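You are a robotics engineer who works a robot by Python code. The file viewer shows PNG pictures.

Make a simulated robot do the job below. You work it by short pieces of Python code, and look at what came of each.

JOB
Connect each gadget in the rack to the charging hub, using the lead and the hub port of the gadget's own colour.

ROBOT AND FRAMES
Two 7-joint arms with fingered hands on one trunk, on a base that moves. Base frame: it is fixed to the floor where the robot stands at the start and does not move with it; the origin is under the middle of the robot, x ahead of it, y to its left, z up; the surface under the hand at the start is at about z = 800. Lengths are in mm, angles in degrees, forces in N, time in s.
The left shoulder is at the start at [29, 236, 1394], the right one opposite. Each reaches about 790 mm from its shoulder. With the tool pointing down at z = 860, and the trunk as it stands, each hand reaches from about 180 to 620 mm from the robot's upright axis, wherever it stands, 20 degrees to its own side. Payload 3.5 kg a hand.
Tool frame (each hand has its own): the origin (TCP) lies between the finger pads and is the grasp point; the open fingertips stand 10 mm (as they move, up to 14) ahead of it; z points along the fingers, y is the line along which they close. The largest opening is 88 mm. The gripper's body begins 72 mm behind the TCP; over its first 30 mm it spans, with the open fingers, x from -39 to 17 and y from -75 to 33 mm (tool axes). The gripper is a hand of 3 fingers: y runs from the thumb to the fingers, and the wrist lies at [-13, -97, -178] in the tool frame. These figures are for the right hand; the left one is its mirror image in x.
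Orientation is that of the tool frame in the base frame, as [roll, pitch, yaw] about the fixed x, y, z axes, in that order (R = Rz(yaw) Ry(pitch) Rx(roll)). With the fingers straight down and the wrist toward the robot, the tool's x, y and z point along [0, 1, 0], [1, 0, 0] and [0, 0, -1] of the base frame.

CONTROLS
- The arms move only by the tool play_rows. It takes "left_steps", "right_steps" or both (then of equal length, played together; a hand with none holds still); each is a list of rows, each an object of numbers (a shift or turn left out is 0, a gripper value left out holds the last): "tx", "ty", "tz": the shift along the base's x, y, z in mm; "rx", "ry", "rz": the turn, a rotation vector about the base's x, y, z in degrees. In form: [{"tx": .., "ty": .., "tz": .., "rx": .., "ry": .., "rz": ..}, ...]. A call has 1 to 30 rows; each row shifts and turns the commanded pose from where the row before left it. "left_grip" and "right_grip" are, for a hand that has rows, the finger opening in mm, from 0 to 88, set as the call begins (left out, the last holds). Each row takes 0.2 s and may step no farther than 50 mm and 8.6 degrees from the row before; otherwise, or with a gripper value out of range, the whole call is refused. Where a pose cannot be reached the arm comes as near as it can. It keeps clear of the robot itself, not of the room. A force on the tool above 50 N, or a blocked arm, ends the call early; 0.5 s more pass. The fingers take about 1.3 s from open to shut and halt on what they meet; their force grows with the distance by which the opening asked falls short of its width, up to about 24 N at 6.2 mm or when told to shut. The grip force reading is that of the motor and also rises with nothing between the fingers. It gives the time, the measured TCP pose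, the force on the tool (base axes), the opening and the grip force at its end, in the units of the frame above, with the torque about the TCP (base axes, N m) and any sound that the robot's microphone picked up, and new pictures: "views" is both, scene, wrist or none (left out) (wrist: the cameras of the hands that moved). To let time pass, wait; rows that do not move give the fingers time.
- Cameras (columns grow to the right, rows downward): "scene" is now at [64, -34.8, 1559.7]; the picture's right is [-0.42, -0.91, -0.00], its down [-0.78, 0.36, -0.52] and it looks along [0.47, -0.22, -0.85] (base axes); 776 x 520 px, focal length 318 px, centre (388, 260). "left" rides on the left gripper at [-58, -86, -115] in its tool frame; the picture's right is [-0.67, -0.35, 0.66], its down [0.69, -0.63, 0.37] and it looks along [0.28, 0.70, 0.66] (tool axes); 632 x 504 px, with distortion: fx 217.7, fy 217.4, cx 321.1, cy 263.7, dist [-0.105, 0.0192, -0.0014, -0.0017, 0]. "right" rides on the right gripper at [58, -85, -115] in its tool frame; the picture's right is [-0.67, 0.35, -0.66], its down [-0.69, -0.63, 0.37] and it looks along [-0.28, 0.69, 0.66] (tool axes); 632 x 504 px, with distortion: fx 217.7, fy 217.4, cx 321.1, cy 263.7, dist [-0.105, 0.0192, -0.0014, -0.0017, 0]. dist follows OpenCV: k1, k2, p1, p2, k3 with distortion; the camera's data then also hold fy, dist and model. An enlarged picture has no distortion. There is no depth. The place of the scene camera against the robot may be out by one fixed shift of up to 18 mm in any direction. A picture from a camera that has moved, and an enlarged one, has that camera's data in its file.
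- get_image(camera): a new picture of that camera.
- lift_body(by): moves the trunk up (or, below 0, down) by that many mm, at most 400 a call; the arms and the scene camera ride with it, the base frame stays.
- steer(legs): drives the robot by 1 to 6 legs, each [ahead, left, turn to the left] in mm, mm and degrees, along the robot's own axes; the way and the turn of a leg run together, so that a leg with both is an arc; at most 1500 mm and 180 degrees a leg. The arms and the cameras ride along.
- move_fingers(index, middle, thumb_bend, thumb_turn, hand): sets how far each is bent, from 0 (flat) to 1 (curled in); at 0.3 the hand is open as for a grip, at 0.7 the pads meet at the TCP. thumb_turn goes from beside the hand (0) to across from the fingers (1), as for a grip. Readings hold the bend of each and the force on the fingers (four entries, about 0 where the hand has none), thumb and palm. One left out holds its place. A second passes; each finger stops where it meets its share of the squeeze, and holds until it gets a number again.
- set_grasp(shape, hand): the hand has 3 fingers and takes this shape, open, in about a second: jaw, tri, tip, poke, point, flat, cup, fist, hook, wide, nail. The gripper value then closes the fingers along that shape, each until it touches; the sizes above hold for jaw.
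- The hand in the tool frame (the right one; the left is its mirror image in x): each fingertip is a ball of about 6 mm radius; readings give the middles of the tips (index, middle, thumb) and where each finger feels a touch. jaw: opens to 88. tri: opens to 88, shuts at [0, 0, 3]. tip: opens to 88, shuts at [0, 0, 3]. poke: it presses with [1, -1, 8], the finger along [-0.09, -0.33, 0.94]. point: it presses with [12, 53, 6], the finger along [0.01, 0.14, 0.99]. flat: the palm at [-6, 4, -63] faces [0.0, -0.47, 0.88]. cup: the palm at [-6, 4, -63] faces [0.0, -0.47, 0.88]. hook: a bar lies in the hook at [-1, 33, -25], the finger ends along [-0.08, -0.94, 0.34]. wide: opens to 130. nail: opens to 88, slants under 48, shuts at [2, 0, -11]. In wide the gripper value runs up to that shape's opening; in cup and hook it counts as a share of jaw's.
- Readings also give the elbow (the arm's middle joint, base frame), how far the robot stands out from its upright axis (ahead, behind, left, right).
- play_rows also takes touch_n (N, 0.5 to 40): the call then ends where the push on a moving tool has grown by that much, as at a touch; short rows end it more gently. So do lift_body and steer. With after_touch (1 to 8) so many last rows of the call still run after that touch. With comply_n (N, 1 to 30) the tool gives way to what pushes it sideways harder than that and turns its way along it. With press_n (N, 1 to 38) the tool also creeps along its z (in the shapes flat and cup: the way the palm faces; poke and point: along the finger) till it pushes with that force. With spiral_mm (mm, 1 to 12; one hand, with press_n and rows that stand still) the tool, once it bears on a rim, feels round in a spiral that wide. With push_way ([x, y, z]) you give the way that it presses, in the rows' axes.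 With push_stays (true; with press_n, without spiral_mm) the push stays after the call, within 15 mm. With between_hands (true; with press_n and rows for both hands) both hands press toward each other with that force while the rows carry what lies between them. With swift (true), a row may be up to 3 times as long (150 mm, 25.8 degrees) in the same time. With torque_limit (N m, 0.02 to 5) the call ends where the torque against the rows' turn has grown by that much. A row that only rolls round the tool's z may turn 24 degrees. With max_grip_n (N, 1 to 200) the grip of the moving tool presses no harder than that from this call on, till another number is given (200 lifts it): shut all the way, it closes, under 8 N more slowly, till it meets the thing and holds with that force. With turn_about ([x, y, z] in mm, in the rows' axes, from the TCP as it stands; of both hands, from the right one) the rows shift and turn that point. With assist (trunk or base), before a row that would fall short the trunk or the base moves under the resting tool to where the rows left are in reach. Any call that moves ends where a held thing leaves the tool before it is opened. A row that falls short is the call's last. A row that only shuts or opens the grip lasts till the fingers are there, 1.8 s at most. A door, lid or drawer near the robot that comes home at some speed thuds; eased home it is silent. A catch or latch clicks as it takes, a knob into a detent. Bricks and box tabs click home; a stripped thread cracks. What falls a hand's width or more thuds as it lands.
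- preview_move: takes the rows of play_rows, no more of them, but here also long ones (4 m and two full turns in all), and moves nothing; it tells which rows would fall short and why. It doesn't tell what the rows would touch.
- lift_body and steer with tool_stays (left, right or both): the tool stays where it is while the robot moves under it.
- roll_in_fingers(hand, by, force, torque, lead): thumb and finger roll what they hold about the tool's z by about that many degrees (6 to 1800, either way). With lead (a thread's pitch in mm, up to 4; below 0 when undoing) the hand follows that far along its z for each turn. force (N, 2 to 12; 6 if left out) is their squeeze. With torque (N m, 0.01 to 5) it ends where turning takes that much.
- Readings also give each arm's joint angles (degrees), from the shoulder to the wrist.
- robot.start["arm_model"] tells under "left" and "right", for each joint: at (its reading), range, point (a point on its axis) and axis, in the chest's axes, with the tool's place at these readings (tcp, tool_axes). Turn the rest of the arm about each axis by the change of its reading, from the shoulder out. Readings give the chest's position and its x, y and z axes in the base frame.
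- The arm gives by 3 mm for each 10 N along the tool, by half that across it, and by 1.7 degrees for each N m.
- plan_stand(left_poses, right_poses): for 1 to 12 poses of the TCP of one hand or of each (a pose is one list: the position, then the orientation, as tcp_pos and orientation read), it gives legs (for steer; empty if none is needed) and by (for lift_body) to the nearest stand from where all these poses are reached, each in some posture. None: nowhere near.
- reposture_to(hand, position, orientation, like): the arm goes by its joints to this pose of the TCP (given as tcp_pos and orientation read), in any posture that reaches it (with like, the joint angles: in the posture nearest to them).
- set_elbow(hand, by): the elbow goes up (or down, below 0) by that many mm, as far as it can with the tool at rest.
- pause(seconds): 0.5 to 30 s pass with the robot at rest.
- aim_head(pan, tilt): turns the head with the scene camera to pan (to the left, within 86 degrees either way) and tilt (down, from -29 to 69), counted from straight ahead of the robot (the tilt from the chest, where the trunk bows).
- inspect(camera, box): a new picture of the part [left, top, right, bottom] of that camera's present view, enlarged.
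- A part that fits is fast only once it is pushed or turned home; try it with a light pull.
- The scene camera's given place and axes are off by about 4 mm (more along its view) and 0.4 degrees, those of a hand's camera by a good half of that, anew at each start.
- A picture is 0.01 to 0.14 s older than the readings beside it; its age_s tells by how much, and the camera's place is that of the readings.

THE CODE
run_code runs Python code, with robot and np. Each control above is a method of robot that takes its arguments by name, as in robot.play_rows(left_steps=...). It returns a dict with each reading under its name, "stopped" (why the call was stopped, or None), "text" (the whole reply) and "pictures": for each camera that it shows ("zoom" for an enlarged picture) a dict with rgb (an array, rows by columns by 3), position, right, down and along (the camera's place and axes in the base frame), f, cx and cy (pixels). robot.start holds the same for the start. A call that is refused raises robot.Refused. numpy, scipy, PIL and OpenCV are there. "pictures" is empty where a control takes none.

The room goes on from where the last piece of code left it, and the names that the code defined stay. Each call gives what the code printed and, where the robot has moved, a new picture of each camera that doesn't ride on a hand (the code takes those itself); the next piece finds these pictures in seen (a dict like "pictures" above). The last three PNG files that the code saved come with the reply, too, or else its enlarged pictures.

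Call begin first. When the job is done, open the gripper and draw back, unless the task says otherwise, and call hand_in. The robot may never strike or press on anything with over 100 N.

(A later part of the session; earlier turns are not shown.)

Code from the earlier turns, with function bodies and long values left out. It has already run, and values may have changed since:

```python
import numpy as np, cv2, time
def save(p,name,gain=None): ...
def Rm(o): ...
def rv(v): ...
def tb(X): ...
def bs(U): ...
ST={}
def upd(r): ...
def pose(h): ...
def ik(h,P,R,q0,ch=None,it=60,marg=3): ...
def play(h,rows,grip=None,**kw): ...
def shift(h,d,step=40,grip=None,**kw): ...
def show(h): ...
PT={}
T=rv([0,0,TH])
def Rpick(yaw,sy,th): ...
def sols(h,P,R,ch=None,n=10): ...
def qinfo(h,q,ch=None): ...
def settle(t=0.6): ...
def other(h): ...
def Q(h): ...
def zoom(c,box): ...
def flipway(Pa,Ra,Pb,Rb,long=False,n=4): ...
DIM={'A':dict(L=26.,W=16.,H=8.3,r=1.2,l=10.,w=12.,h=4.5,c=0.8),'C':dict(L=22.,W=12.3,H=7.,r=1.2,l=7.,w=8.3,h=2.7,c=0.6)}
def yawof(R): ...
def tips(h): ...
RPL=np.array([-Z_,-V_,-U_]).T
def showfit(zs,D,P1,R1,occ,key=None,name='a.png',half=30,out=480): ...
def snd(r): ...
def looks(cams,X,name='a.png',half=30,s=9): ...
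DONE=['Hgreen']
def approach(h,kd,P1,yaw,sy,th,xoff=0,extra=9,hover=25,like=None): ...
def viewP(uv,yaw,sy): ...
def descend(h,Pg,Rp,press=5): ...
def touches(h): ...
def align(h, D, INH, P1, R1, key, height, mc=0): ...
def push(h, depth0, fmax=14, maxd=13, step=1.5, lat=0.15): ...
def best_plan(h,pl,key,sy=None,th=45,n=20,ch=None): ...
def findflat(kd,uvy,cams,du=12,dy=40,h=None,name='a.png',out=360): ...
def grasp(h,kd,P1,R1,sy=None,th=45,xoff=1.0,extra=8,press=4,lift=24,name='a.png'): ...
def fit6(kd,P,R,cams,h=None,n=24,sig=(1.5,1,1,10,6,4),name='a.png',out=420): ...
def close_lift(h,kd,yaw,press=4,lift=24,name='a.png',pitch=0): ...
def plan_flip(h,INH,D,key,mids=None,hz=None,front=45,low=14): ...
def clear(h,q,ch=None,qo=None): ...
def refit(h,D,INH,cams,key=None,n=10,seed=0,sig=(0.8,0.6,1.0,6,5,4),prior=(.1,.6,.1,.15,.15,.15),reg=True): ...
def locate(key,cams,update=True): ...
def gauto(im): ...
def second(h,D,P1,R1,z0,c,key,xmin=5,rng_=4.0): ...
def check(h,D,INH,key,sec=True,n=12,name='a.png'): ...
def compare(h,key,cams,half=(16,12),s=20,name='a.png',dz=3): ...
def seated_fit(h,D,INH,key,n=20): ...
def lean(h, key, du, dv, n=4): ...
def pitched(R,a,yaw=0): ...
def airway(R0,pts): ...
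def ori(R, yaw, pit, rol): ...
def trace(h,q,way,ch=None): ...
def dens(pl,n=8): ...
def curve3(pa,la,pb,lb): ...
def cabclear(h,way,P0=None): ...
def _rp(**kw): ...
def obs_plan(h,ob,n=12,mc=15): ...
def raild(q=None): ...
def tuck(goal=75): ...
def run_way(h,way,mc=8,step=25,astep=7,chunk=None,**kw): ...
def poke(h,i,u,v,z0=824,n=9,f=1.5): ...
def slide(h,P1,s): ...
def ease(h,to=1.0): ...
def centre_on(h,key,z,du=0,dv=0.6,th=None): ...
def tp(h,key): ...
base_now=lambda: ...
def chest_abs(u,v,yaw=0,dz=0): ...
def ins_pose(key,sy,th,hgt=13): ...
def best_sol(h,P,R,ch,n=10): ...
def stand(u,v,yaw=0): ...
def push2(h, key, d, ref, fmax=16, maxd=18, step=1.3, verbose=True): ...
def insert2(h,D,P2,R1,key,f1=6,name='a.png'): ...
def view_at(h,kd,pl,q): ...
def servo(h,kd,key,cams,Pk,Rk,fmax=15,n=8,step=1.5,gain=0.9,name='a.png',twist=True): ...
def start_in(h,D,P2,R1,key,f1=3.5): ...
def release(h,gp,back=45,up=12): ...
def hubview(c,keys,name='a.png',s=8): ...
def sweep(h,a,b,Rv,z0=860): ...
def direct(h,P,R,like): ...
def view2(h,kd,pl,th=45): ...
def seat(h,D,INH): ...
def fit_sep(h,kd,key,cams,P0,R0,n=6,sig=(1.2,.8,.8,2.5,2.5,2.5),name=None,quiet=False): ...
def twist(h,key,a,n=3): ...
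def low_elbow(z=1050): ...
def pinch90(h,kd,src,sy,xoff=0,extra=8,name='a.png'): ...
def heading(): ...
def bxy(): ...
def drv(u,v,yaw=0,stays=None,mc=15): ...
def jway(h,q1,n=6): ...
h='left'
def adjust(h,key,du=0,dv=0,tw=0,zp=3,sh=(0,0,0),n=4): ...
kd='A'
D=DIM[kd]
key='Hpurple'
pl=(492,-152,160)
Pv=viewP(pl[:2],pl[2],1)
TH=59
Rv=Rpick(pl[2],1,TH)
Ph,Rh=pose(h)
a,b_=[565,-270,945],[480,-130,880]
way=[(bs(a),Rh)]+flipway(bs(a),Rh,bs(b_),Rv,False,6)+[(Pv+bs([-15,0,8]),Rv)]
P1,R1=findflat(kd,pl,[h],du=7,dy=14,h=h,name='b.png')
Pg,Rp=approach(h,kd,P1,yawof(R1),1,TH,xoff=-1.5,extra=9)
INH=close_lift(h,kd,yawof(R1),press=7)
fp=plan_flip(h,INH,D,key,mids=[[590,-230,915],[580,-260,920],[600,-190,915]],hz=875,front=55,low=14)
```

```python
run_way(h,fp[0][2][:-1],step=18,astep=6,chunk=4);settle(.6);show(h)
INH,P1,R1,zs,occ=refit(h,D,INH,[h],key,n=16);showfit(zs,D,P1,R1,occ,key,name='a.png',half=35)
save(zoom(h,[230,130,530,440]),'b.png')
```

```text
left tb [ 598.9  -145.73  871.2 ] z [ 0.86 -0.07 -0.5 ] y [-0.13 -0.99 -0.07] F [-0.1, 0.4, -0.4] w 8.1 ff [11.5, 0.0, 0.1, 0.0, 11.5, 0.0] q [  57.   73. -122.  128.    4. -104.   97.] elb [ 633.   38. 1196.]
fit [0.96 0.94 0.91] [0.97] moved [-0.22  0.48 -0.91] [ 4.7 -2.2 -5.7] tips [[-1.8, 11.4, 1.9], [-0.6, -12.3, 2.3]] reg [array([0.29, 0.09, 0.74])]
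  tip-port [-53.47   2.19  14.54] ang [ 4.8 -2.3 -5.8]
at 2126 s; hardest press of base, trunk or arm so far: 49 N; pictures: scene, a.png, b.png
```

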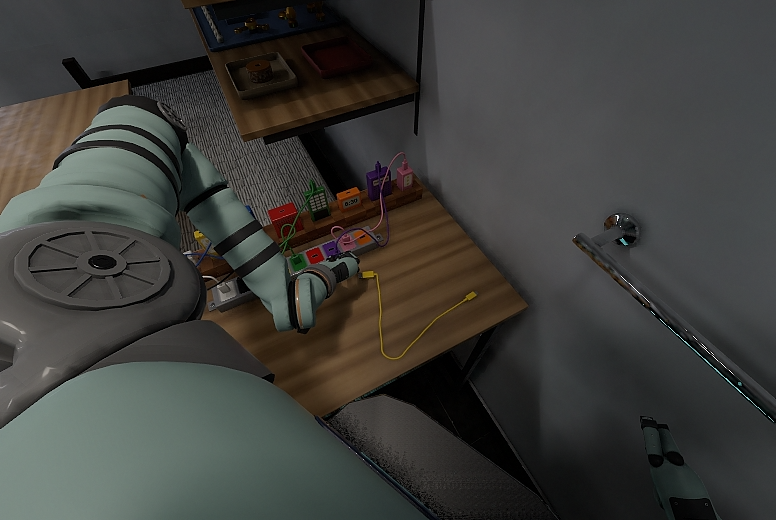

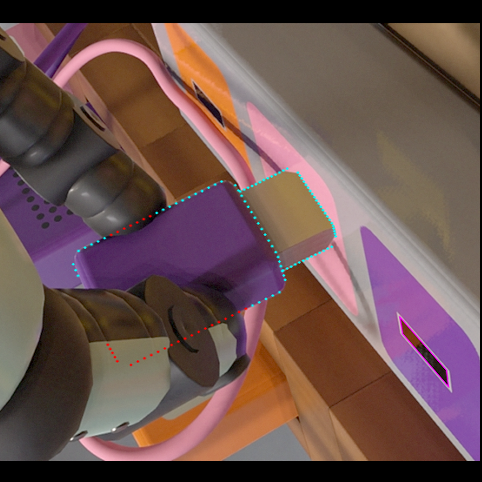

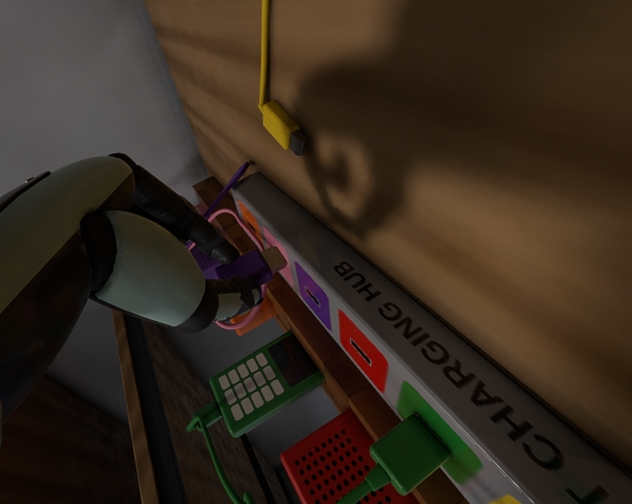

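```python
play(h,[{}]*2,max_grip_n=16)
R1m=R1@rv([-2,0,0])
align(h,D,INH,P1,R1m,key,12)
INH,P1,R1,P2=check(h,D,INH,key,sec=False,n=16,name='b.png');looks([h,'scene'],PT[key]+[0,0,20],'a.png',half=45,s=6);show(h)
```

```text
fit [0.98 0.98 0.98] [0.98] moved [ 0.19 -0.33 -0.25] [ 0.3 -0.4  1.2] tips [[-1.7, 11.7, 2.1], [-0.6, -13.3, 2.0]] reg [array([ 0.67,  1.03, -0.28])]
  tip-port [-0.84  0.04 11.08] ang [ 2.5 -0.4  1.3]
left tb [ 649.47 -146.02  868.1 ] z [ 0.89 -0.08 -0.46] y [-0.08 -1.    0.02] F [0.4, 0.2, -0.1] w 8.5 ff [7.8, 0.0, 0.1, 0.1, 7.8, 0.1] q [  56.   74. -122.  119.   -3. -100.  104.] elb [ 634.   46. 1205.]
at 2130 s; hardest press of base, trunk or arm so far: 49 N; pictures: scene, b.png, a.png
```

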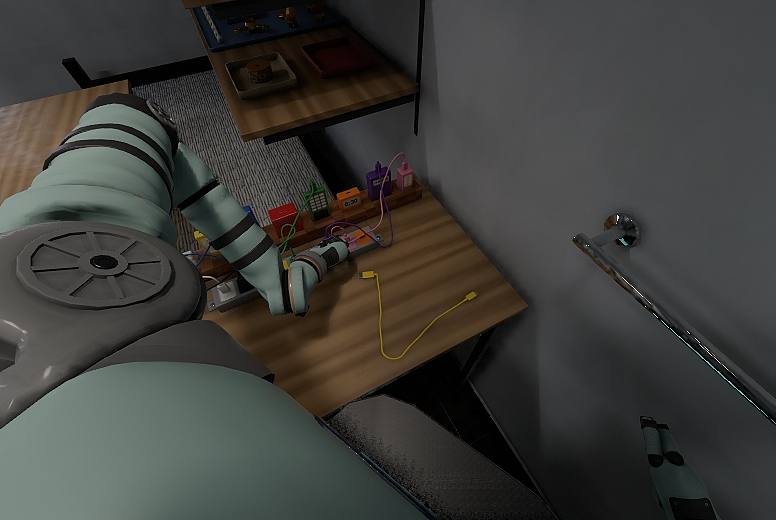

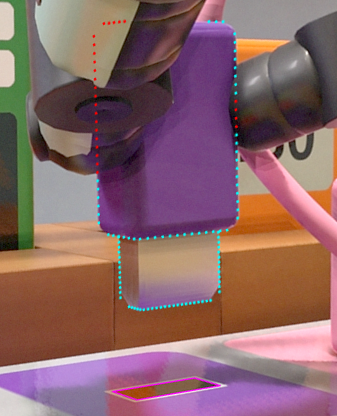

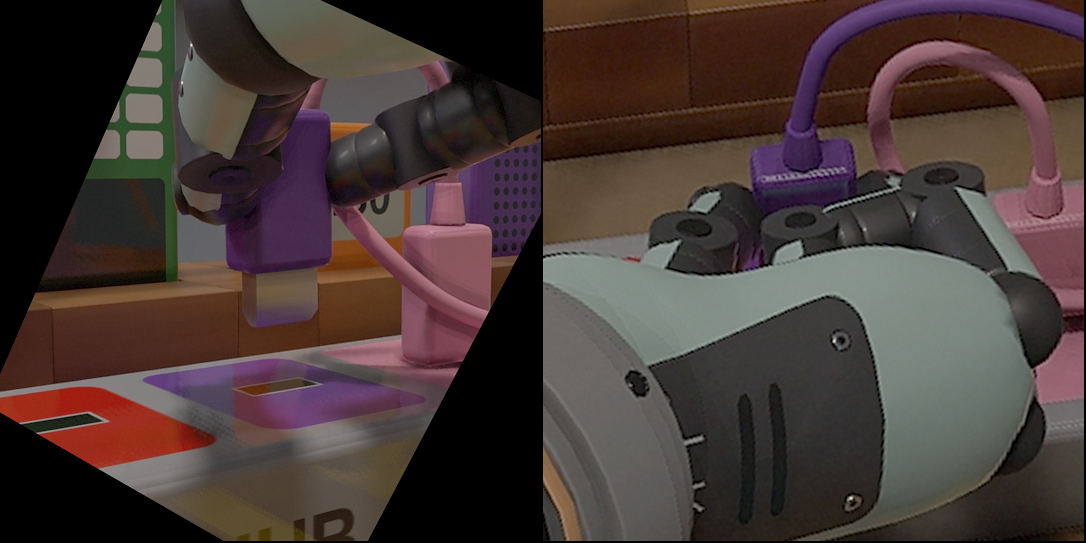

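```python
shift(h,bs([0.6,0,-8]),step=2);play(h,[{}]*3);settle(.5)
INH,P1,R1,P2=check(h,D,INH,key,sec=False,n=16,name='b.png');print(tp(h,key))
compare(h,key,[h],half=(16,20),s=20,dz=11)
```

```text
fit [0.98 0.98 0.98] [0.98] moved [ 0.01  0.07 -0.05] [1.4 1.  0.7] tips [[-1.6, 11.7, 1.8], [-0.8, -13.3, 2.3]] reg [array([0.86, 1.  , 0.5 ])]
  tip-port [-0.14 -0.    3.78] ang [3.9 0.4 2. ]
[[-3.2, -10.9, 27.8], [-2.1, 14.0, 26.3]]
left right is [-0.59 -0.81  0.  ] view [ 0.81 -0.58 -0.12]
at 2132 s; hardest press of base, trunk or arm so far: 49 N; pictures: scene, b.png, a.png
```

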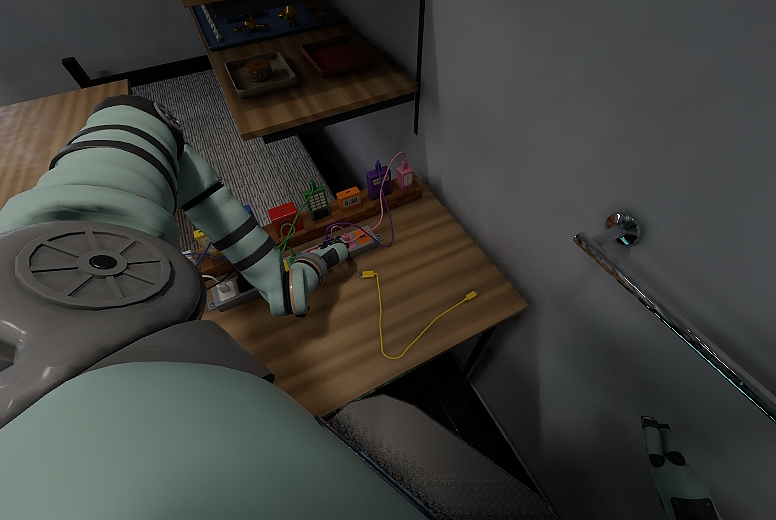

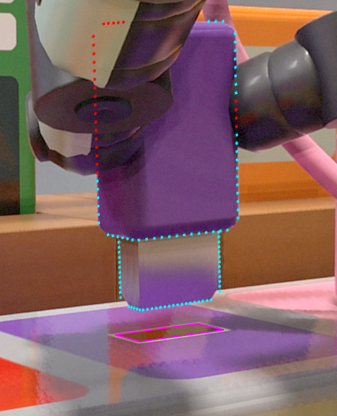

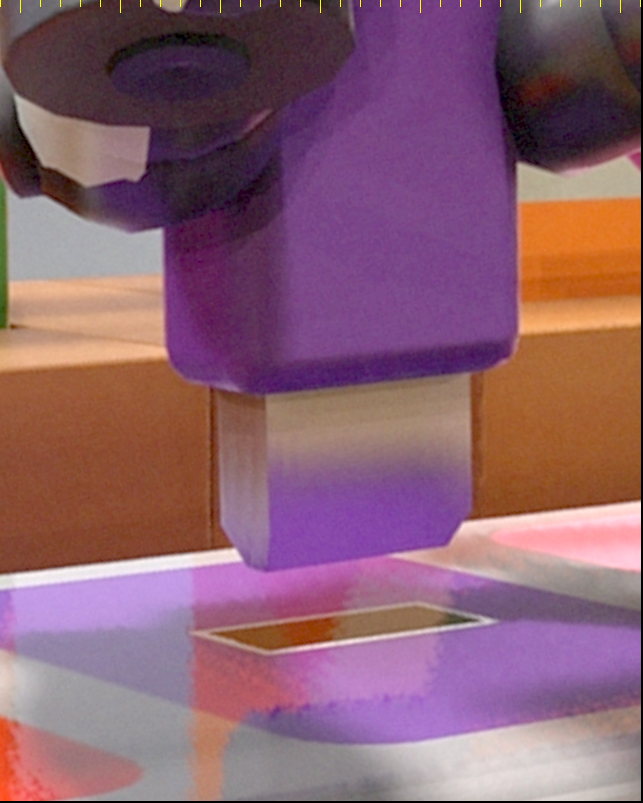

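```python
d,sn=push(h,3.7,fmax=2.5,step=1.2,maxd=4,lat=0.15)
compare(h,key,[h],half=(16,20),s=20,dz=11);print(tp(h,key))
```

```text
2.5:[0.1, 0.1, 0.2] 1.3:[0.0, 0.5, -0.0] 0.1:[0.4, -0.3, 1.0] -1.1:[-0.1, -0.2, 1.0] -2.3:[-0.7, -0.4, 3.4] [] w 8.8 16.0
left right is [-0.58 -0.81  0.  ] view [ 0.81 -0.58 -0.08]
[[-4.8, -12.8, 18.4], [-2.9, 9.8, 21.3]]
at 2137 s; hardest press of base, trunk or arm so far: 49 N; pictures: scene, a.png
```

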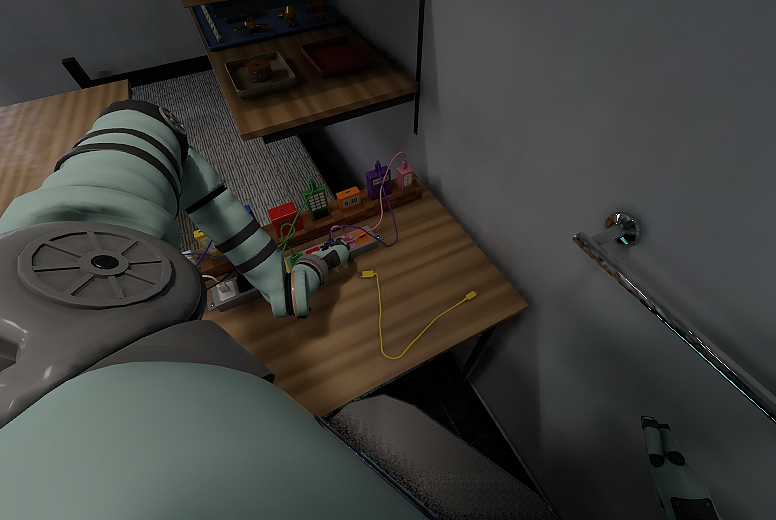

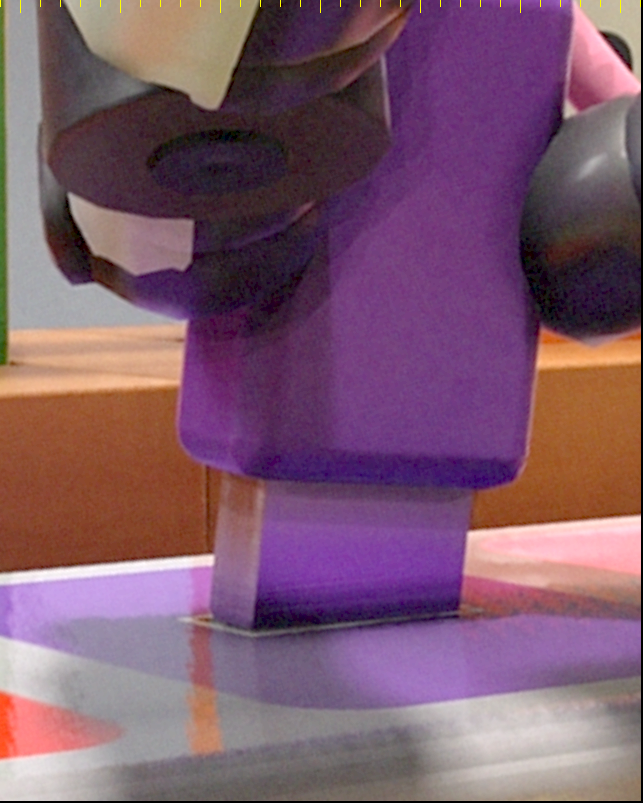

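```python
adjust(h,key,0,5.5,0,zp=0)
Pk=PT[key]+[0,0,D['L']/2+D['l']-2]
Pk,Rk,sn=servo(h,kd,key,[h],Pk,RPL,fmax=8,n=3,twist=False,name='b.png');print(sn)
compare(h,key,[h],half=(16,20),s=20,dz=11)
```

```text
F [-0.43  1.44  1.56] [] [[-2.9, -9.6, 23.6], [-2.3, 14.1, 18.8]]
in port: scores [0.98] seen [-5.3] lean u 0.1 v 6.5 twist 2.7 depth -2.1
    F [-0.4  0.4  3.2] tips [[-4.9, -11.8, 21.0], [-4.2, 12.1, 18.4]] []
in port: scores [0.98] seen [-2.3] lean u -0.5 v 3.2 twist 5.3 depth -2.8
    F [-1.   0.9  4.5] tips [[-4.8, -11.3, 16.8], [-3.9, 12.7, 18.2]] []
in port: scores [0.58] seen [-1.5] lean u -3.3 v 4.2 twist 9.6 depth -4.5
    F [-0.4  0.5  7.4] tips [[-4.9, -12.8, 16.0], [-2.9, 10.3, 19.3]] []
in port: scores [0.93] seen [4.7] lean u -2.6 v -3.9 twist 7.2 depth -3.5
False
left right is [-0.58 -0.81  0.  ] view [ 0.81 -0.58 -0.14]
at 2143 s; hardest press of base, trunk or arm so far: 49 N; pictures: scene, b.png, a.png
```

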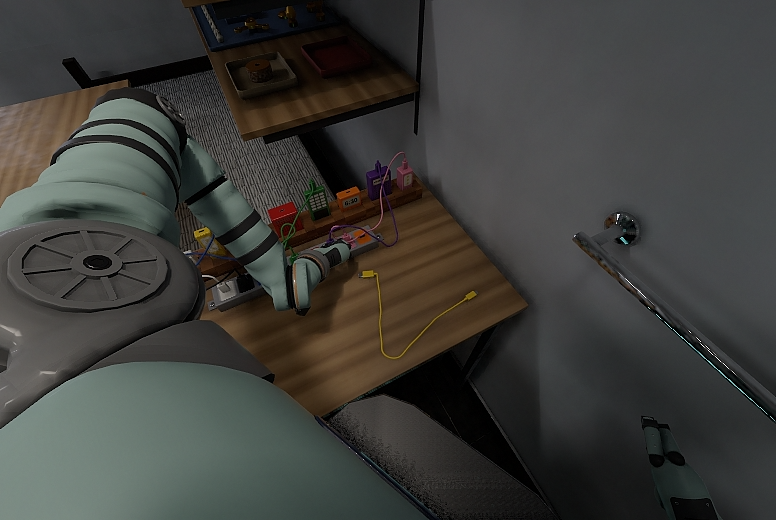

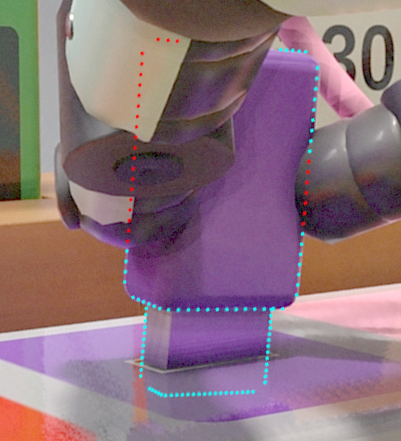

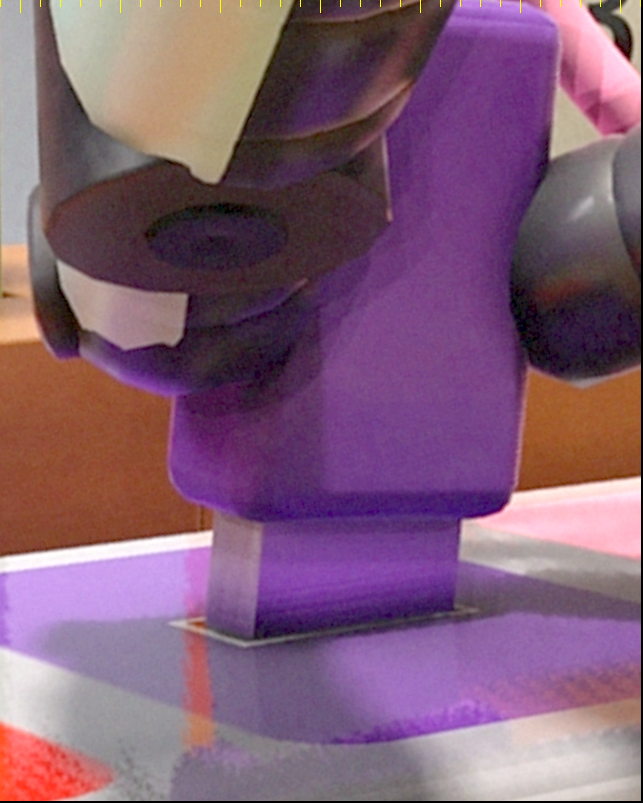

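```python
Pk,Rk,sn=servo(h,kd,key,[h],Pk,Rk,fmax=11.5,n=4,step=1.2,gain=0.55,twist=False,name='b.png');print(sn)
compare(h,key,[h],half=(16,20),s=20,dz=11)
```

```text
in port: scores [0.93] seen [4.9] lean u -3.2 v -3.7 twist 8.7 depth -3.6
    F [-1.   1.8  6. ] tips [[-4.0, -10.8, 18.8], [-2.9, 13.4, 18.2]] []
in port: scores [0.93] seen [1.4] lean u -2.7 v 0.3 twist 6.1 depth -5.0
    F [-1.   1.9  8.1] tips [[-2.4, -11.1, 18.5], [-1.4, 13.1, 17.6]] []
in port: scores [0.96] seen [-0.6] lean u 0.1 v 0.6 twist 4.6 depth -4.7
    F [-1.   1.9 10.1] tips [[-3.2, -12.3, 17.1], [-2.1, 11.8, 16.2]] []
in port: scores [0.95] seen [0.4] lean u -1.1 v 0.3 twist 4.8 depth -4.2
    F [-1.3  1.8 11.3] tips [[-4.3, -11.4, 14.9], [-2.6, 12.7, 14.5]] []
in port: scores [0.93] seen [1.5] lean u -3.7 v 0.9 twist 6.4 depth -5.4
False
left right is [-0.59 -0.81  0.  ] view [ 0.8  -0.59 -0.13]
at 2147 s; hardest press of base, trunk or arm so far: 49 N; pictures: scene, b.png, a.png
```

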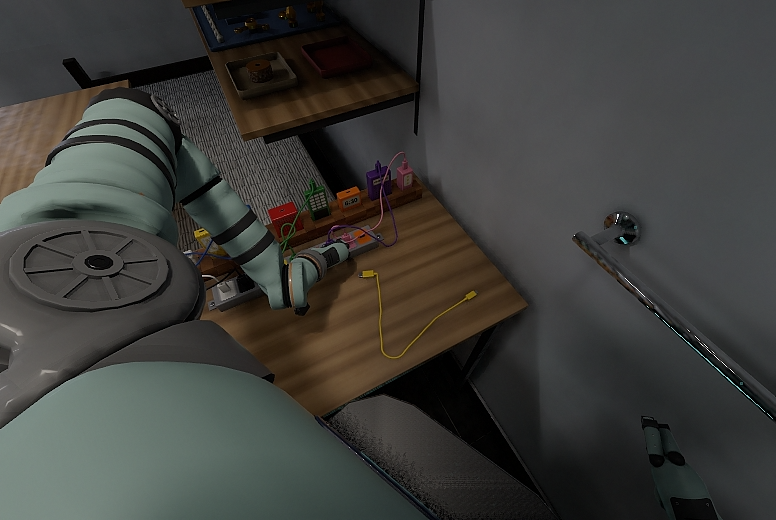

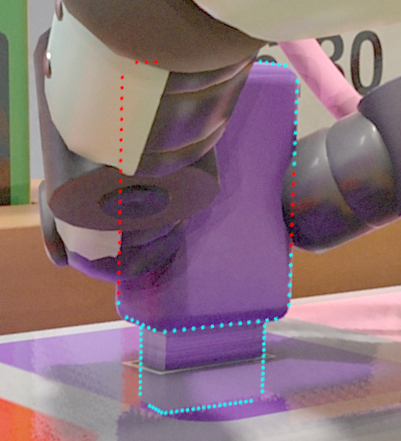

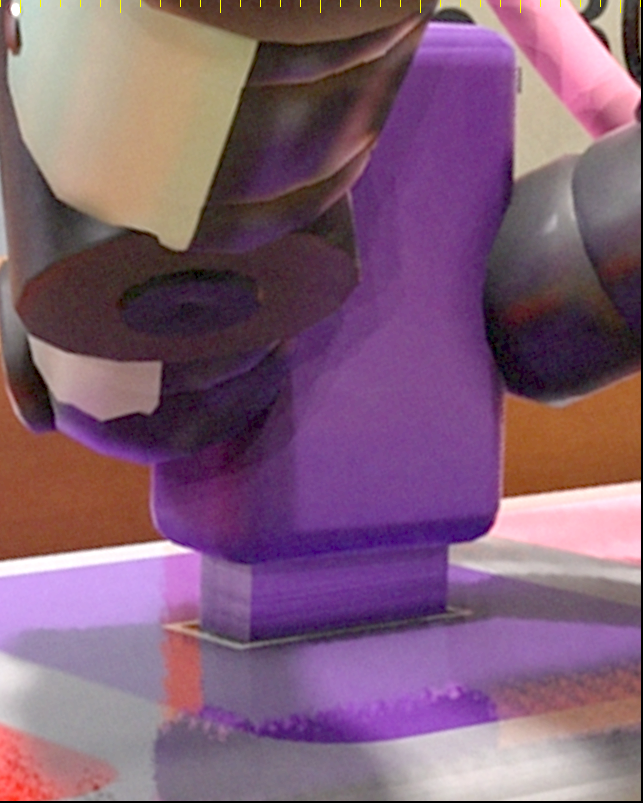

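```python
play(h,[{}]*2,max_grip_n=21)
r=adjust(h,key,1.0,2.0,0,zp=0,sh=(0,0,-0.8));sn=bool(snd(r))
if not sn: Pk,Rk,sn=servo(h,kd,key,[h],Pk,Rk,fmax=14,n=3,step=1.0,gain=0.55,twist=False,name='b.png')
print(sn);compare(h,key,[h],half=(16,20),s=20,dz=11)
```

```text
F [-0.87  3.23  8.11] [] [[-3.3, -10.8, 15.2], [-3.7, 11.3, 13.3]]
in port: scores [0.97] seen [-2.2] lean u 0.2 v 2.7 twist 2.2 depth -7.6
    F [-0.9  2.8  8.1] tips [[-3.2, -11.1, 15.1], [-4.0, 11.7, 13.5]] ['heard: snap']
in port: scores [0.97] seen [-0.7] lean u 0.7 v 0.3 twist 6.4 depth -8.2
True
left right is [-0.6 -0.8  0. ] view [ 0.8  -0.59 -0.13]
at 2151 s; hardest press of base, trunk or arm so far: 49 N; pictures: scene, b.png, a.png
```

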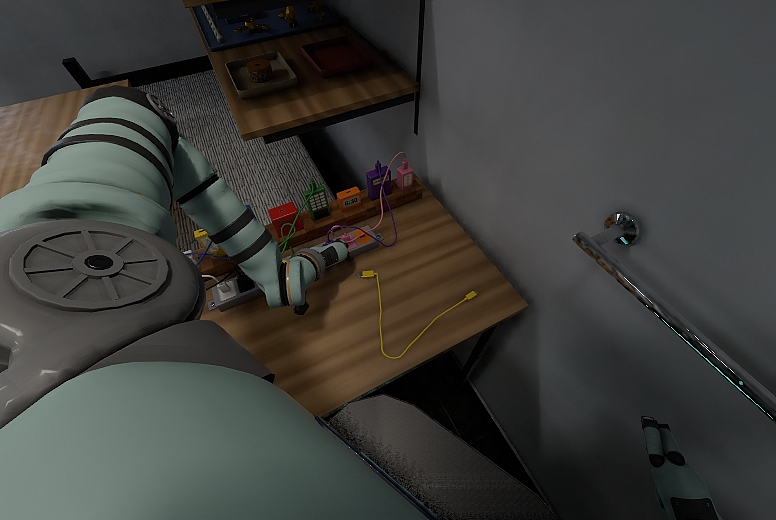

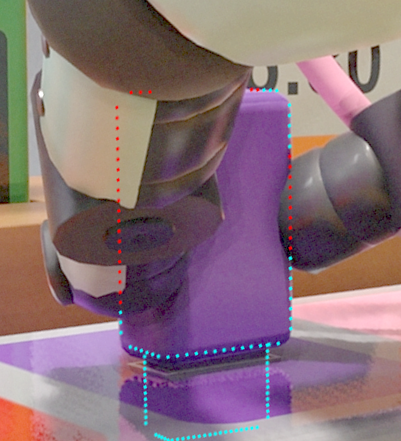

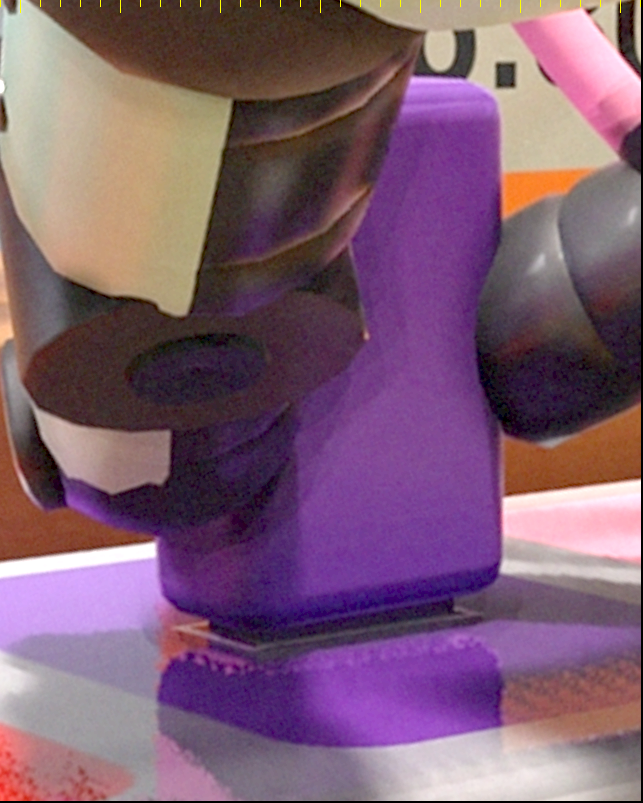

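```python
d,sn=push(h,0,fmax=11,step=0.8,maxd=3.1,lat=0.15)
compare(h,key,[h],half=(16,20),s=14,dz=11,name='b.png')
ease(h,4.5);play(h,[{}]*3,grip=21,max_grip_n=200);print(tb(ST[h+'_mean force']),ST[h+'_finger forces']);DONE.append(key)
Ph,Rh=pose(h);shift(h,[0,0,2],step=2);r=shift(h,-Rh[:,2]*45+[0,0,6],step=8,touch_n=3);settle(.5);print(snd(r))
hubview(h,[key,'Hpink','Hgreen'],s=11)
```

```text
-0.8:[-1.2, 2.4, 8.4] -1.6:[-0.6, 2.2, 9.2] -2.4:[-0.5, 0.2, 8.8] -3.2:[-0.5, 2.0, 9.4] [] w 8.2 21.1
left right is [-0.6 -0.8  0. ] view [ 0.8  -0.59 -0.12]
eased 5.03
[0.1  0.03 0.98] [0.1, 0.0, 0.1, 0.0, 0.0, 0.0]
[]
at 2163 s; hardest press of base, trunk or arm so far: 49 N; pictures: scene, b.png, a.png
```

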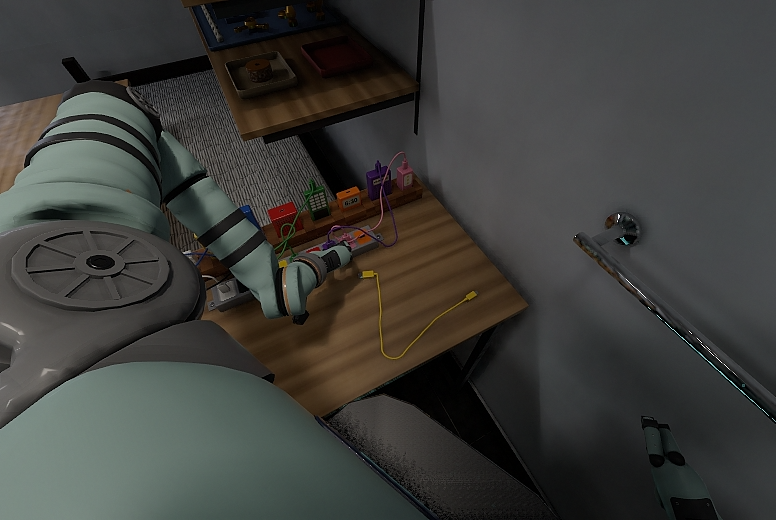

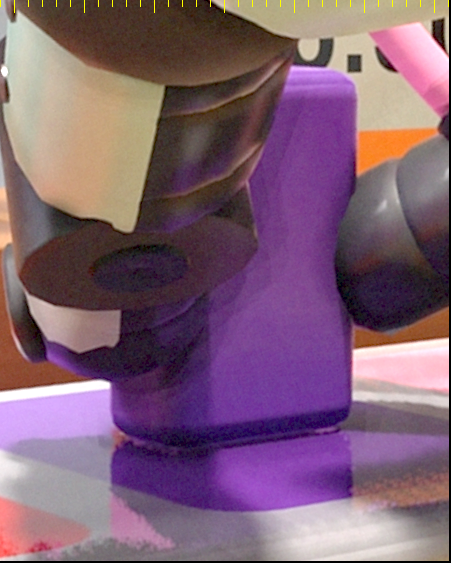

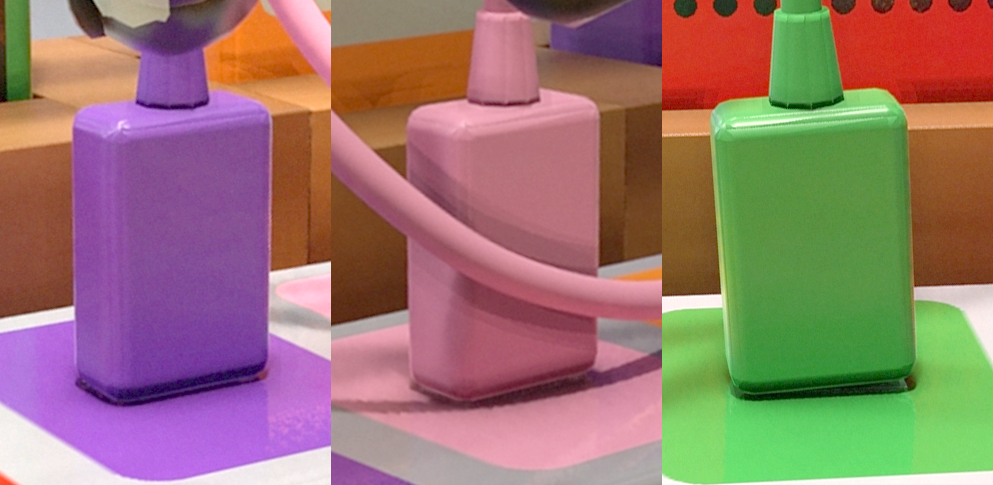

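```python
shift(h,bs([-25,-50,60]),step=15);show(h)
pl=(416,-375,-87)
for q in sols(h,bs([416,-375,805]),Rpick(-87,1,45),None,n=24): print('pick',q.round(),clear(h,q,qo=Q('right')),round(qinfo(h,q)[0]))
for s in [(100,10,0),(100,60,0),(100,60,-15),(100,120,-15),(100,150,-30),(100,220,-30),(100,100,-30)]:
    ch=chest_abs(*s);P,R=ins_pose('Gyellow',-1,47);P2_,R2_=ins_pose('Hyellow',-1,47)
    print(s,clear('right',Q('right'),ch),best_sol('left',P,R,ch,n=6),best_sol('left',P2_,R2_,ch,n=6))
```

```text
left tb [ 592.51 -194.62  938.7 ] z [ 0.82 -0.08 -0.57] y [-0.08 -1.    0.03] F [-0.6, 0.4, -0.5] w 19.3 ff [0.0, 0.0, 0.1, 0.1, 0.0, 0.0] q [  66.   78. -116.  136.   13. -101.   94.] elb [ 638.   39. 1244.]
pick [ 15.  15. -48.  93. 117.  91. -67.] (23.202086727309165, 'knuckle-table') 38
pick [  47.   29.  -89.   94.   30. -110. -148.] (23.187238204585583, 'knuckle-table') 24
pick [  31.   26.  -69.   94.   12. -104. -169.] (23.234500937855728, 'knuckle-table') 3
pick [ 12.  13. -44.  93. 116.  88. -69.] (23.310606949147655, 'knuckle-table') 36
pick [  52.   29.  -96.   94.   34. -110. -142.] (23.392379179711952, 'knuckle-table') 30
pick [ 31.  26. -69.  94. 127. 104. -54.] (23.190417264282928, 'knuckle-table') 37
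pick [ -5. -20. -12.  92. -46. -51. 121.] (-80.97330701599148, 'fore-trunk') 3
pick [  5.   3. -33.  93. 112.  76. -75.] (4.5915599572905705, 'fore-trunk') 26
pick [ -3. -14. -17.  92. -41. -57. 127.] (-61.04533174121619, 'fore-trunk') 9
pick [  2.  -2. -28.  92. 111.  71. -77.] (-13.392908154426337, 'fore-trunk') 21
pick [ 47.  29. -89.  94. 139. 110. -39.] (23.199620066006787, 'knuckle-table') 25
pick [ 16.  17. -50.  93.  -7. -92. 169.] (23.190628074523033, 'knuckle-table') 3
pick [  38.   28.  -77.   94.   20. -107. -160.] (23.19909249281511, 'knuckle-table') 12
pick [  64.   26. -110.   94.   44. -109. -130.] (23.22173454543031, 'knuckle-table') 37
pick [ 14.  14. -46.  93. -11. -89. 165.] (23.23107301158882, 'knuckle-table') 7
pick [  3.  -0. -30.  93. -28. -73. 144.] (-6.9890172695729404, 'fore-trunk') 23
pick [  31.   26.  -69.   94.   12. -104. -169.] (23.294578720570712, 'knuckle-table') 3
pick [ 21.  20. -56.  93. 121.  96. -62.] (23.18747719929638, 'knuckle-table') 43
pick [ -5. -20. -12.  92. -45. -51. 121.] (-80.39201252372706, 'fore-trunk') 3
pick [  4.   2. -32.  93. -26. -75. 146.] (0.29538581867727487, 'fore-trunk') 25
pick [  6.   5. -35.  93. -22. -79. 151.] (15.180307733796397, 'fore-trunk') 21
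pick [  35.   27.  -74.   94.   16. -106. -164.] (23.196628064513902, 'knuckle-table') 8
(100, 10, 0) (49.86756988713584, 'elbow-rail') (17.53222462145075, 18, 'knuckle-Gblue', 41, array([ 52.,  18., -27.,  52.,  80., -47., -86.])) (12.160906750623298, 12, 'thumb-plugHblue', 12, array([  38.,    8.,  -39.,   65., -152.,   36.,  100.]))
(100, 60, 0) (67.35396942151124, 'cam-trunk') (17.542580986106678, 18, 'knuckle-Gblue', 19, array([ 52.,  -4.,  11.,  48.,  51., -60., -95.])) (11.997987649433998, 12, 'thumb-plugHblue', 36, array([ 60.,  13., -78.,  58.,  27., -20.,  -8.]))
(100, 60, -15) (67.35396942151118, 'cam-trunk') (17.56957196306395, 18, 'knuckle-Gblue', 38, array([  53.,   48.,  -61.,   75., -126.,   23.,  126.])) (12.02859188703188, 12, 'thumb-plugHblue', 34, array([  76.,   32., -113.,   79.,   -7.,  -36.,   73.]))
(100, 120, -15) (67.35396942151124, 'cam-trunk') (17.443848629359884, 17, 'knuckle-Gblue', 21, array([  45.,   29.,  -34.,   70., -143.,   41.,  106.])) (12.15757056382774, 12, 'thumb-plugHblue', 47, array([ 61.,  24., -84.,  69.,  10., -32.,  28.]))
(100, 150, -30) (67.35396942151124, 'cam-trunk') (17.508857721478705, 18, 'knuckle-Gblue', 42, array([ 26.,  19.,   3.,  86.,  48., -62., -59.])) (12.106254123789697, 12, 'thumb-plugHblue', 58, array([ 44.,  35., -64.,  82.,  10., -44.,  22.]))
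(100, 220, -30) (67.35396942151124, 'cam-trunk') (17.415857946522543, 17, 'knuckle-Gblue', 47, array([  75.,   51., -100.,   79.,   13.,  -26.,   47.])) (11.993519891326837, 12, 'thumb-plugHblue', 26, array([  81.,   21., -121.,   67.,   12.,  -42.,   80.]))
(100, 100, -30) (67.35396942151124, 'cam-trunk') (17.511287759550292, 18, 'knuckle-Gblue', 17, array([  27.,   53.,  -30.,   90., -147.,   37.,  128.])) (12.069804430815793, 12, 'thumb-plugHblue', 54, array([ 32.,  39., -52.,  90.,  12., -43.,   8.]))
at 2164 s; hardest press of base, trunk or arm so far: 49 N; pictures: scene
```

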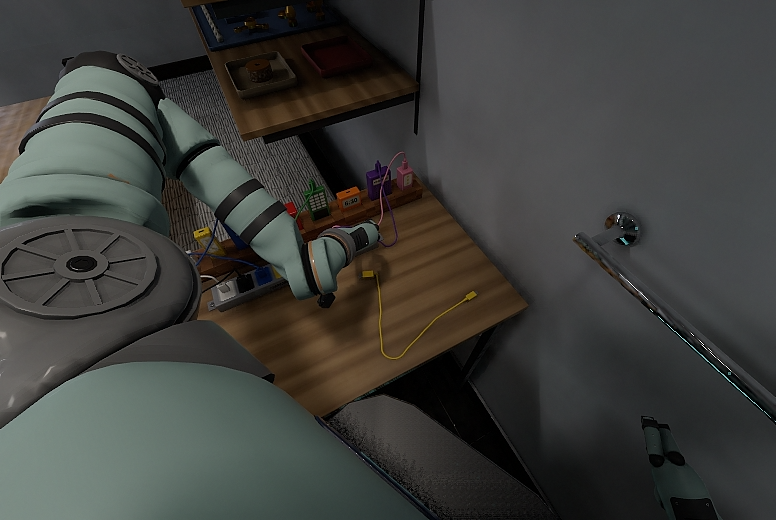

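```python
def ride(pl,S):
    b=bxy();a=np.radians(S[2]-heading());M=np.array([[np.cos(a),-np.sin(a)],[np.sin(a),np.cos(a)]]);p=np.array(S[:2])+M@(np.array(pl[:2])-b);return (p[0],p[1],pl[2]+S[2]-heading())
for S in [(100,40,0),(100,80,-12),(95,120,-25),(100,80,0)]:
    p=ride(pl,S);print(S,np.round(p));o=best_plan('left',p,'Gyellow',ch=chest_abs(*S),n=14)
```

```text
(100, 40, 0) [559. 154. -25.]
True [  96.   16. -138.  105.   64.  -95. -109.] [ 72.  31. -82.  55. 113. -18. -81.] ((26.191114755918647, 'knuckle-table'), (26.115490588477954, 'cam-forearm'), 7)
False [  6.   3. -30. 105. -16. -85. 140.] [  86.   29. -113.   55.   21.   10.   23.] ((6.519310441886873, 'fore-trunk'), (21.958570894216138, 'fore-trunk'), 24)
(100, 80, -12) [573.  96. -37.]
False [  8.   8. -34. 105. -12. -90. 146.] [  79.   46. -101.   73.   29.   -7.   16.] ((26.19345779113587, 'knuckle-table'), (29.284081949381722, 'knuckle-Gblue'), 18)
False [  6.   5. -31. 105. -15. -87. 142.] [ 78.  46. -99.  73.  34.  -7.   9.] ((12.30672982497552, 'fore-trunk'), (29.2840727392635, 'knuckle-Gblue'), 22)
(95, 120, -25) [559.  29. -50.]
False [ 12.  15. -41. 106.  -4. -97. 157.] [ 69.  61. -91.  85.  22. -19.  25.] ((26.19225937847898, 'knuckle-table'), (29.282605913274587, 'knuckle-Gblue'), 8)
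False [ 14.  18. -43. 106. 117. 100. -81.] [  85.   57. -118.   85.  155.   19. -111.] ((26.19224322171499, 'knuckle-table'), (29.282451215772866, 'knuckle-Gblue'), 3)
(100, 80, 0) [559. 194. -25.]
False [ 46.  35. -79. 106. 135. 117. -53.] [  83.   24. -105.   51.  159.   -8. -111.] ((26.19227156207569, 'knuckle-table'), (29.2921529820988, 'knuckle-Gblue'), 3)
False [  20.   22.  -49.  105.    5. -104.  169.] [  85.   24. -109.   51.   -4.    8.   48.] ((26.186912509659464, 'knuckle-table'), (29.29239539309497, 'knuckle-Gblue'), 3)
at 2164 s; hardest press of base, trunk or arm so far: 49 N; pictures: none, as the robot has not moved
```

```python
def manif(h,P,R,q0,ch=None):
    q,ok=ik(h,P,R,np.array(q0,float),ch);return q.round(),ok,clear(h,q,ch,qo=Q(other(h)) if ch is None else None),round(qinfo(h,q,ch)[0])
for S in [None,(102,-21,-52),(102,-21,-42),(102,10,-50),(70,0,-50),(102,-21,-72)]:
    ch=chest_abs(*S) if S else None;print(S,clear('right',Q('right'),ch))
    for q0 in ([10,10,-38,95,-15,-85,150],[20,18,-50,95,-10,-85,150]): print('   ',manif(h,bs([416,-375,805]),Rpick(-87,1,45),q0,ch))
```

```text
None (67.35396942151124, 'cam-trunk')
    (array([  9.,   8., -39.,  93., -19., -82., 156.]), True, (23.189983162553517, 'knuckle-table'), 16)
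    (array([ 12.,  13., -44.,  93., -13., -88., 162.]), True, (23.266767786727087, 'knuckle-table'), 10)
(102, -21, -52) (63.2119957800586, 'wrist-rail')
    (array([ 14.,   6., -45.,  87., -17., -78., 152.]), True, (20.5334762601739, 'fore-trunk'), 20)
    (array([ 18.,  10., -50.,  88., -12., -82., 159.]), True, (23.223783003746348, 'knuckle-table'), 13)
(102, -21, -42) (50.85521960354582, 'wrist-rail')
    (array([ 21.,   1., -51.,  79., -17., -73., 151.]), True, (11.32178534271982, 'fore-trunk'), 21)
    (array([ 25.,   4., -56.,  79., -12., -77., 156.]), True, (23.190087878400163, 'knuckle-table'), 16)
(102, 10, -50) (67.35396942151121, 'cam-trunk')
    (array([ 21.,   2., -45.,  78., -17., -76., 153.]), True, (22.504446489366075, 'fore-trunk'), 19)
    (array([ 24.,   5., -51.,  78., -12., -80., 159.]), True, (23.378867466989732, 'knuckle-table'), 13)
(70, 0, -50) (67.35396942151121, 'cam-trunk')
    (array([ 21.,   6., -44.,  80., -15., -74., 151.]), True, (23.30683080723452, 'knuckle-table'), 21)
    (array([ 24.,   9., -50.,  80., -10., -77., 157.]), True, (23.279451067294644, 'knuckle-table'), 15)
(102, -21, -72) (67.35396942151124, 'cam-trunk')
    (array([ -0.,  14., -33., 102., -18., -85., 159.]), True, (23.25267735318141, 'knuckle-table'), 13)
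    (array([  3.,  19., -39., 102., -12., -91., 166.]), True, (23.188238782574786, 'knuckle-table'), 6)
at 2164 s; hardest press of base, trunk or arm so far: 49 N; pictures: none, as the robot has not moved
```

```python
kd='C';D=DIM[kd];key='Gyellow';TH=50
shift(h,bs([-25,-80,10]),step=20)
upd(robot.set_grasp(shape='nail',hand=h));play(h,[{}]*5,grip=20)
Pv=viewP(pl[:2],pl[2],1);Rv=Rpick(pl[2],1,TH);Ph,Rh=pose(h)
way=flipway(Ph,Rh,Pv+[0,0,50],Rv,False,6)+[(Pv,Rv),(bs([416,-375,800]),Rv)]
trace(h,Q(h),way)
```

```text
[ 545. -285.  937.] True (66, 'cam-forearm') 15 [  65.   62.  -99.  127.   33. -111.  111.]
[ 522. -296.  928.] True (110, 'wrist-trunk') 17 [  58.   57.  -90.  125.   37. -118.  128.]
[ 500. -308.  918.] True (104, 'wrist-trunk') 19 [  51.   52.  -82.  123.   39. -123.  146.]
[ 477. -319.  908.] True (99, 'wrist-trunk') 10 [  44.   47.  -74.  121.   39. -126.  162.]
[ 455. -331.  898.] True (81, 'cam-rail') 3 [  32.   38.  -62.  118.   31. -124.  169.]
[ 432. -342.  888.] True (71, 'cam-rail') 3 [  18.   25.  -48.  115.   15. -116.  169.]
[ 432. -342.  838.] True (60, 'knuckle-table') 3 [  16.   24.  -51.  106.    7. -105.  169.]
[ 416. -375.  800.] True (22, 'knuckle-table') 3 [ 19.  17. -52.  92.   1. -97. 169.]
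at 2170 s; hardest press of base, trunk or arm so far: 49 N; pictures: scene
```

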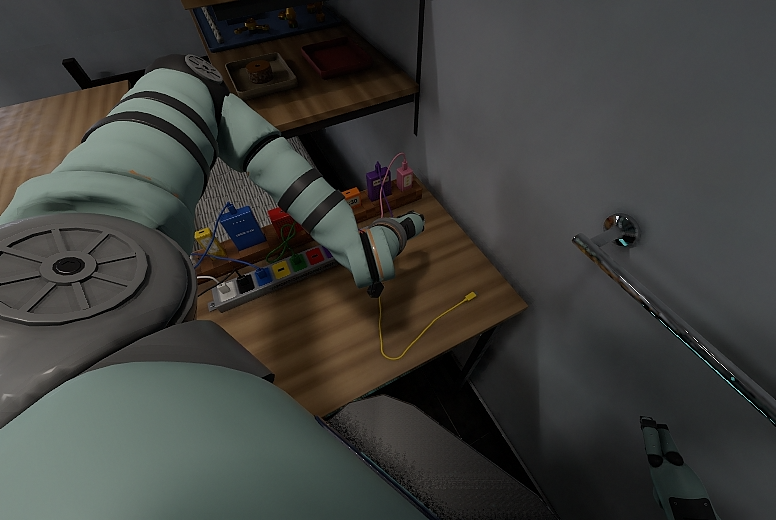

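```python
run_way(h,way[:3],step=25,astep=7,chunk=5)
r=upd(robot.set_elbow(hand='left',by=-120));print(r['stopped']);show(h)
trace(h,Q(h),way[3:])
run_way(h,way[3:6],step=25,astep=7,chunk=4);show(h)
P1,R1,rl=view2(h,kd,pl,th=TH);print(rl);show(h)
```

```text
None
left tb [ 499.85 -306.3   918.5 ] z [ 0.36 -0.19 -0.91] y [ 0.64 -0.66  0.39] F [0.3, 0.2, -0.1] w 20.6 ff [0.0, 0.0, 0.0, 0.0, 0.0, 0.0] q [  19.   38.  -45.  124.   15. -112.  105.] elb [ 523.   47. 1006.]
[ 477. -319.  908.] True (92, 'fore-trunk') 22 [  15.   29.  -41.  120.   10. -111.  119.]
[ 455. -331.  898.] True (67, 'fore-trunk') 25 [  11.   20.  -38.  117.    5. -108.  133.]
[ 432. -342.  888.] True (39, 'fore-trunk') 25 [   8.   13.  -36.  114.   -1. -104.  147.]
[ 432. -342.  838.] True (41, 'fore-trunk') 19 [  8.  15. -39. 106.  -5. -96. 153.]
[ 416. -375.  800.] True (22, 'knuckle-table') 15 [ 13.  11. -42.  92.  -9. -90. 157.]
left tb [ 430.73 -343.42  887.4 ] z [ 0.04 -0.63 -0.77] y [1.   0.06 0.  ] F [-0.8, 0.3, 0.2] w 20.6 ff [0.0, 0.1, 0.0, 0.1, 0.0, 0.0] q [   7.   12.  -35.  115.   -2. -104.  146.] elb [387.  43. 945.]
found C [ 412.25 -372.86] -84.8 [1. 1. 1.]
fit6 [ 411.89 -372.55  805.84] [ -6.    0.6 -84.3] [1. 1. 1.]
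-5.998506360650052
left tb [ 434.3  -342.81  838.2 ] z [ 0.03 -0.65 -0.76] y [ 1.    0.05 -0.  ] F [0.7, 0.4, 0.4] w 20.6 ff [0.1, 0.0, 0.0, 0.1, 0.0, 0.1] q [  7.  16. -39. 107.  -5. -95. 152.] elb [406.  53. 947.]
at 2180 s; hardest press of base, trunk or arm so far: 49 N; pictures: scene, b.png
```

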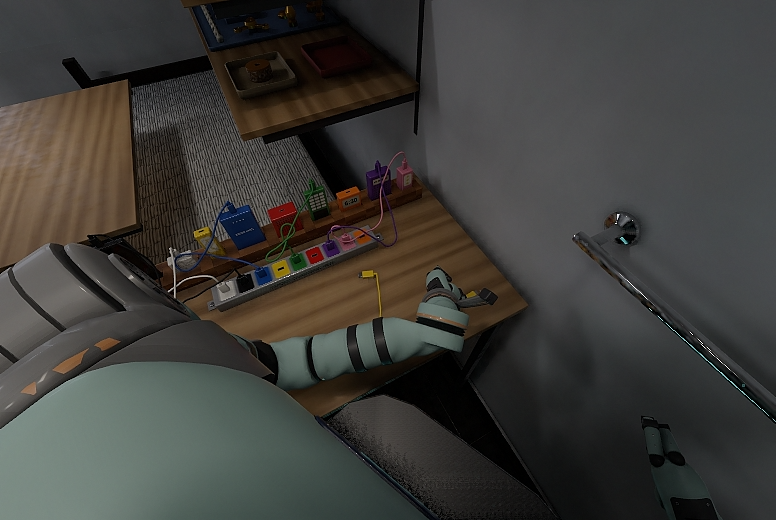

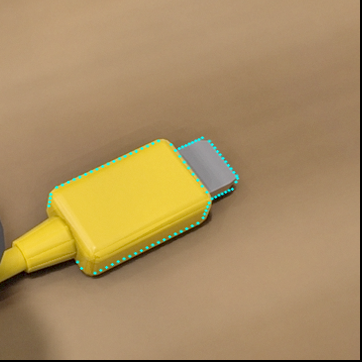

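```python
ZS1=zoom('scene',[300,145,430,262]);save(dict(ZS1,rgb=gauto(ZS1['rgb'])),'b.png')
INH=grasp(h,kd,P1,R1,th=TH,xoff=-2);show(h);print('in-hand angle',np.degrees(np.arccos(INH[1][2,0])))
```

```text
STOP stopped in row 9 (left hand): the force on the tool changed by as much as was asked; the commanded pose now lies on the row's line, as far along as the tool got
tips [ 427.44 -369.05  806.2   395.04 -371.67  806.36] F [ 0.79 -0.17  2.57] [0.9, 0.4, 0.0, 0.0, 2.1, 0.1]
 touches [[428.7, -369.4, 799.3], [411.0, -355.2, 805.0], [394.0, -373.0, 799.3]]
closed [ 420.48 -370.01  806.94  399.36 -370.72  805.8 ] 9.5 [13.7, 0.0, 0.0, 0.0, 10.6, 0.1]
fit [0.92 0.92 0.92] [0.92] moved [ 3.26  0.59 -1.66] [-5.2 -0.5  2.3] tips [[-3.0, 10.1, 1.3], [-4.3, -11.1, 0.8]] reg []
 w 8.0 10.0
left tb [ 414.07 -375.5   818.5 ] z [ 0.06 -0.64 -0.76] y [1.   0.09 0.  ] F [0.5, -0.3, 0.0] w 8.0 ff [10.0, 0.1, 0.0, 0.0, 10.0, 0.0] q [ 10.   6. -37.  96. -13. -92. 152.] elb [367.  21. 941.]
in-hand angle 50.370819082242356
at 2195 s; hardest press of base, trunk or arm so far: 49 N; pictures: scene, b.png, a.png
```

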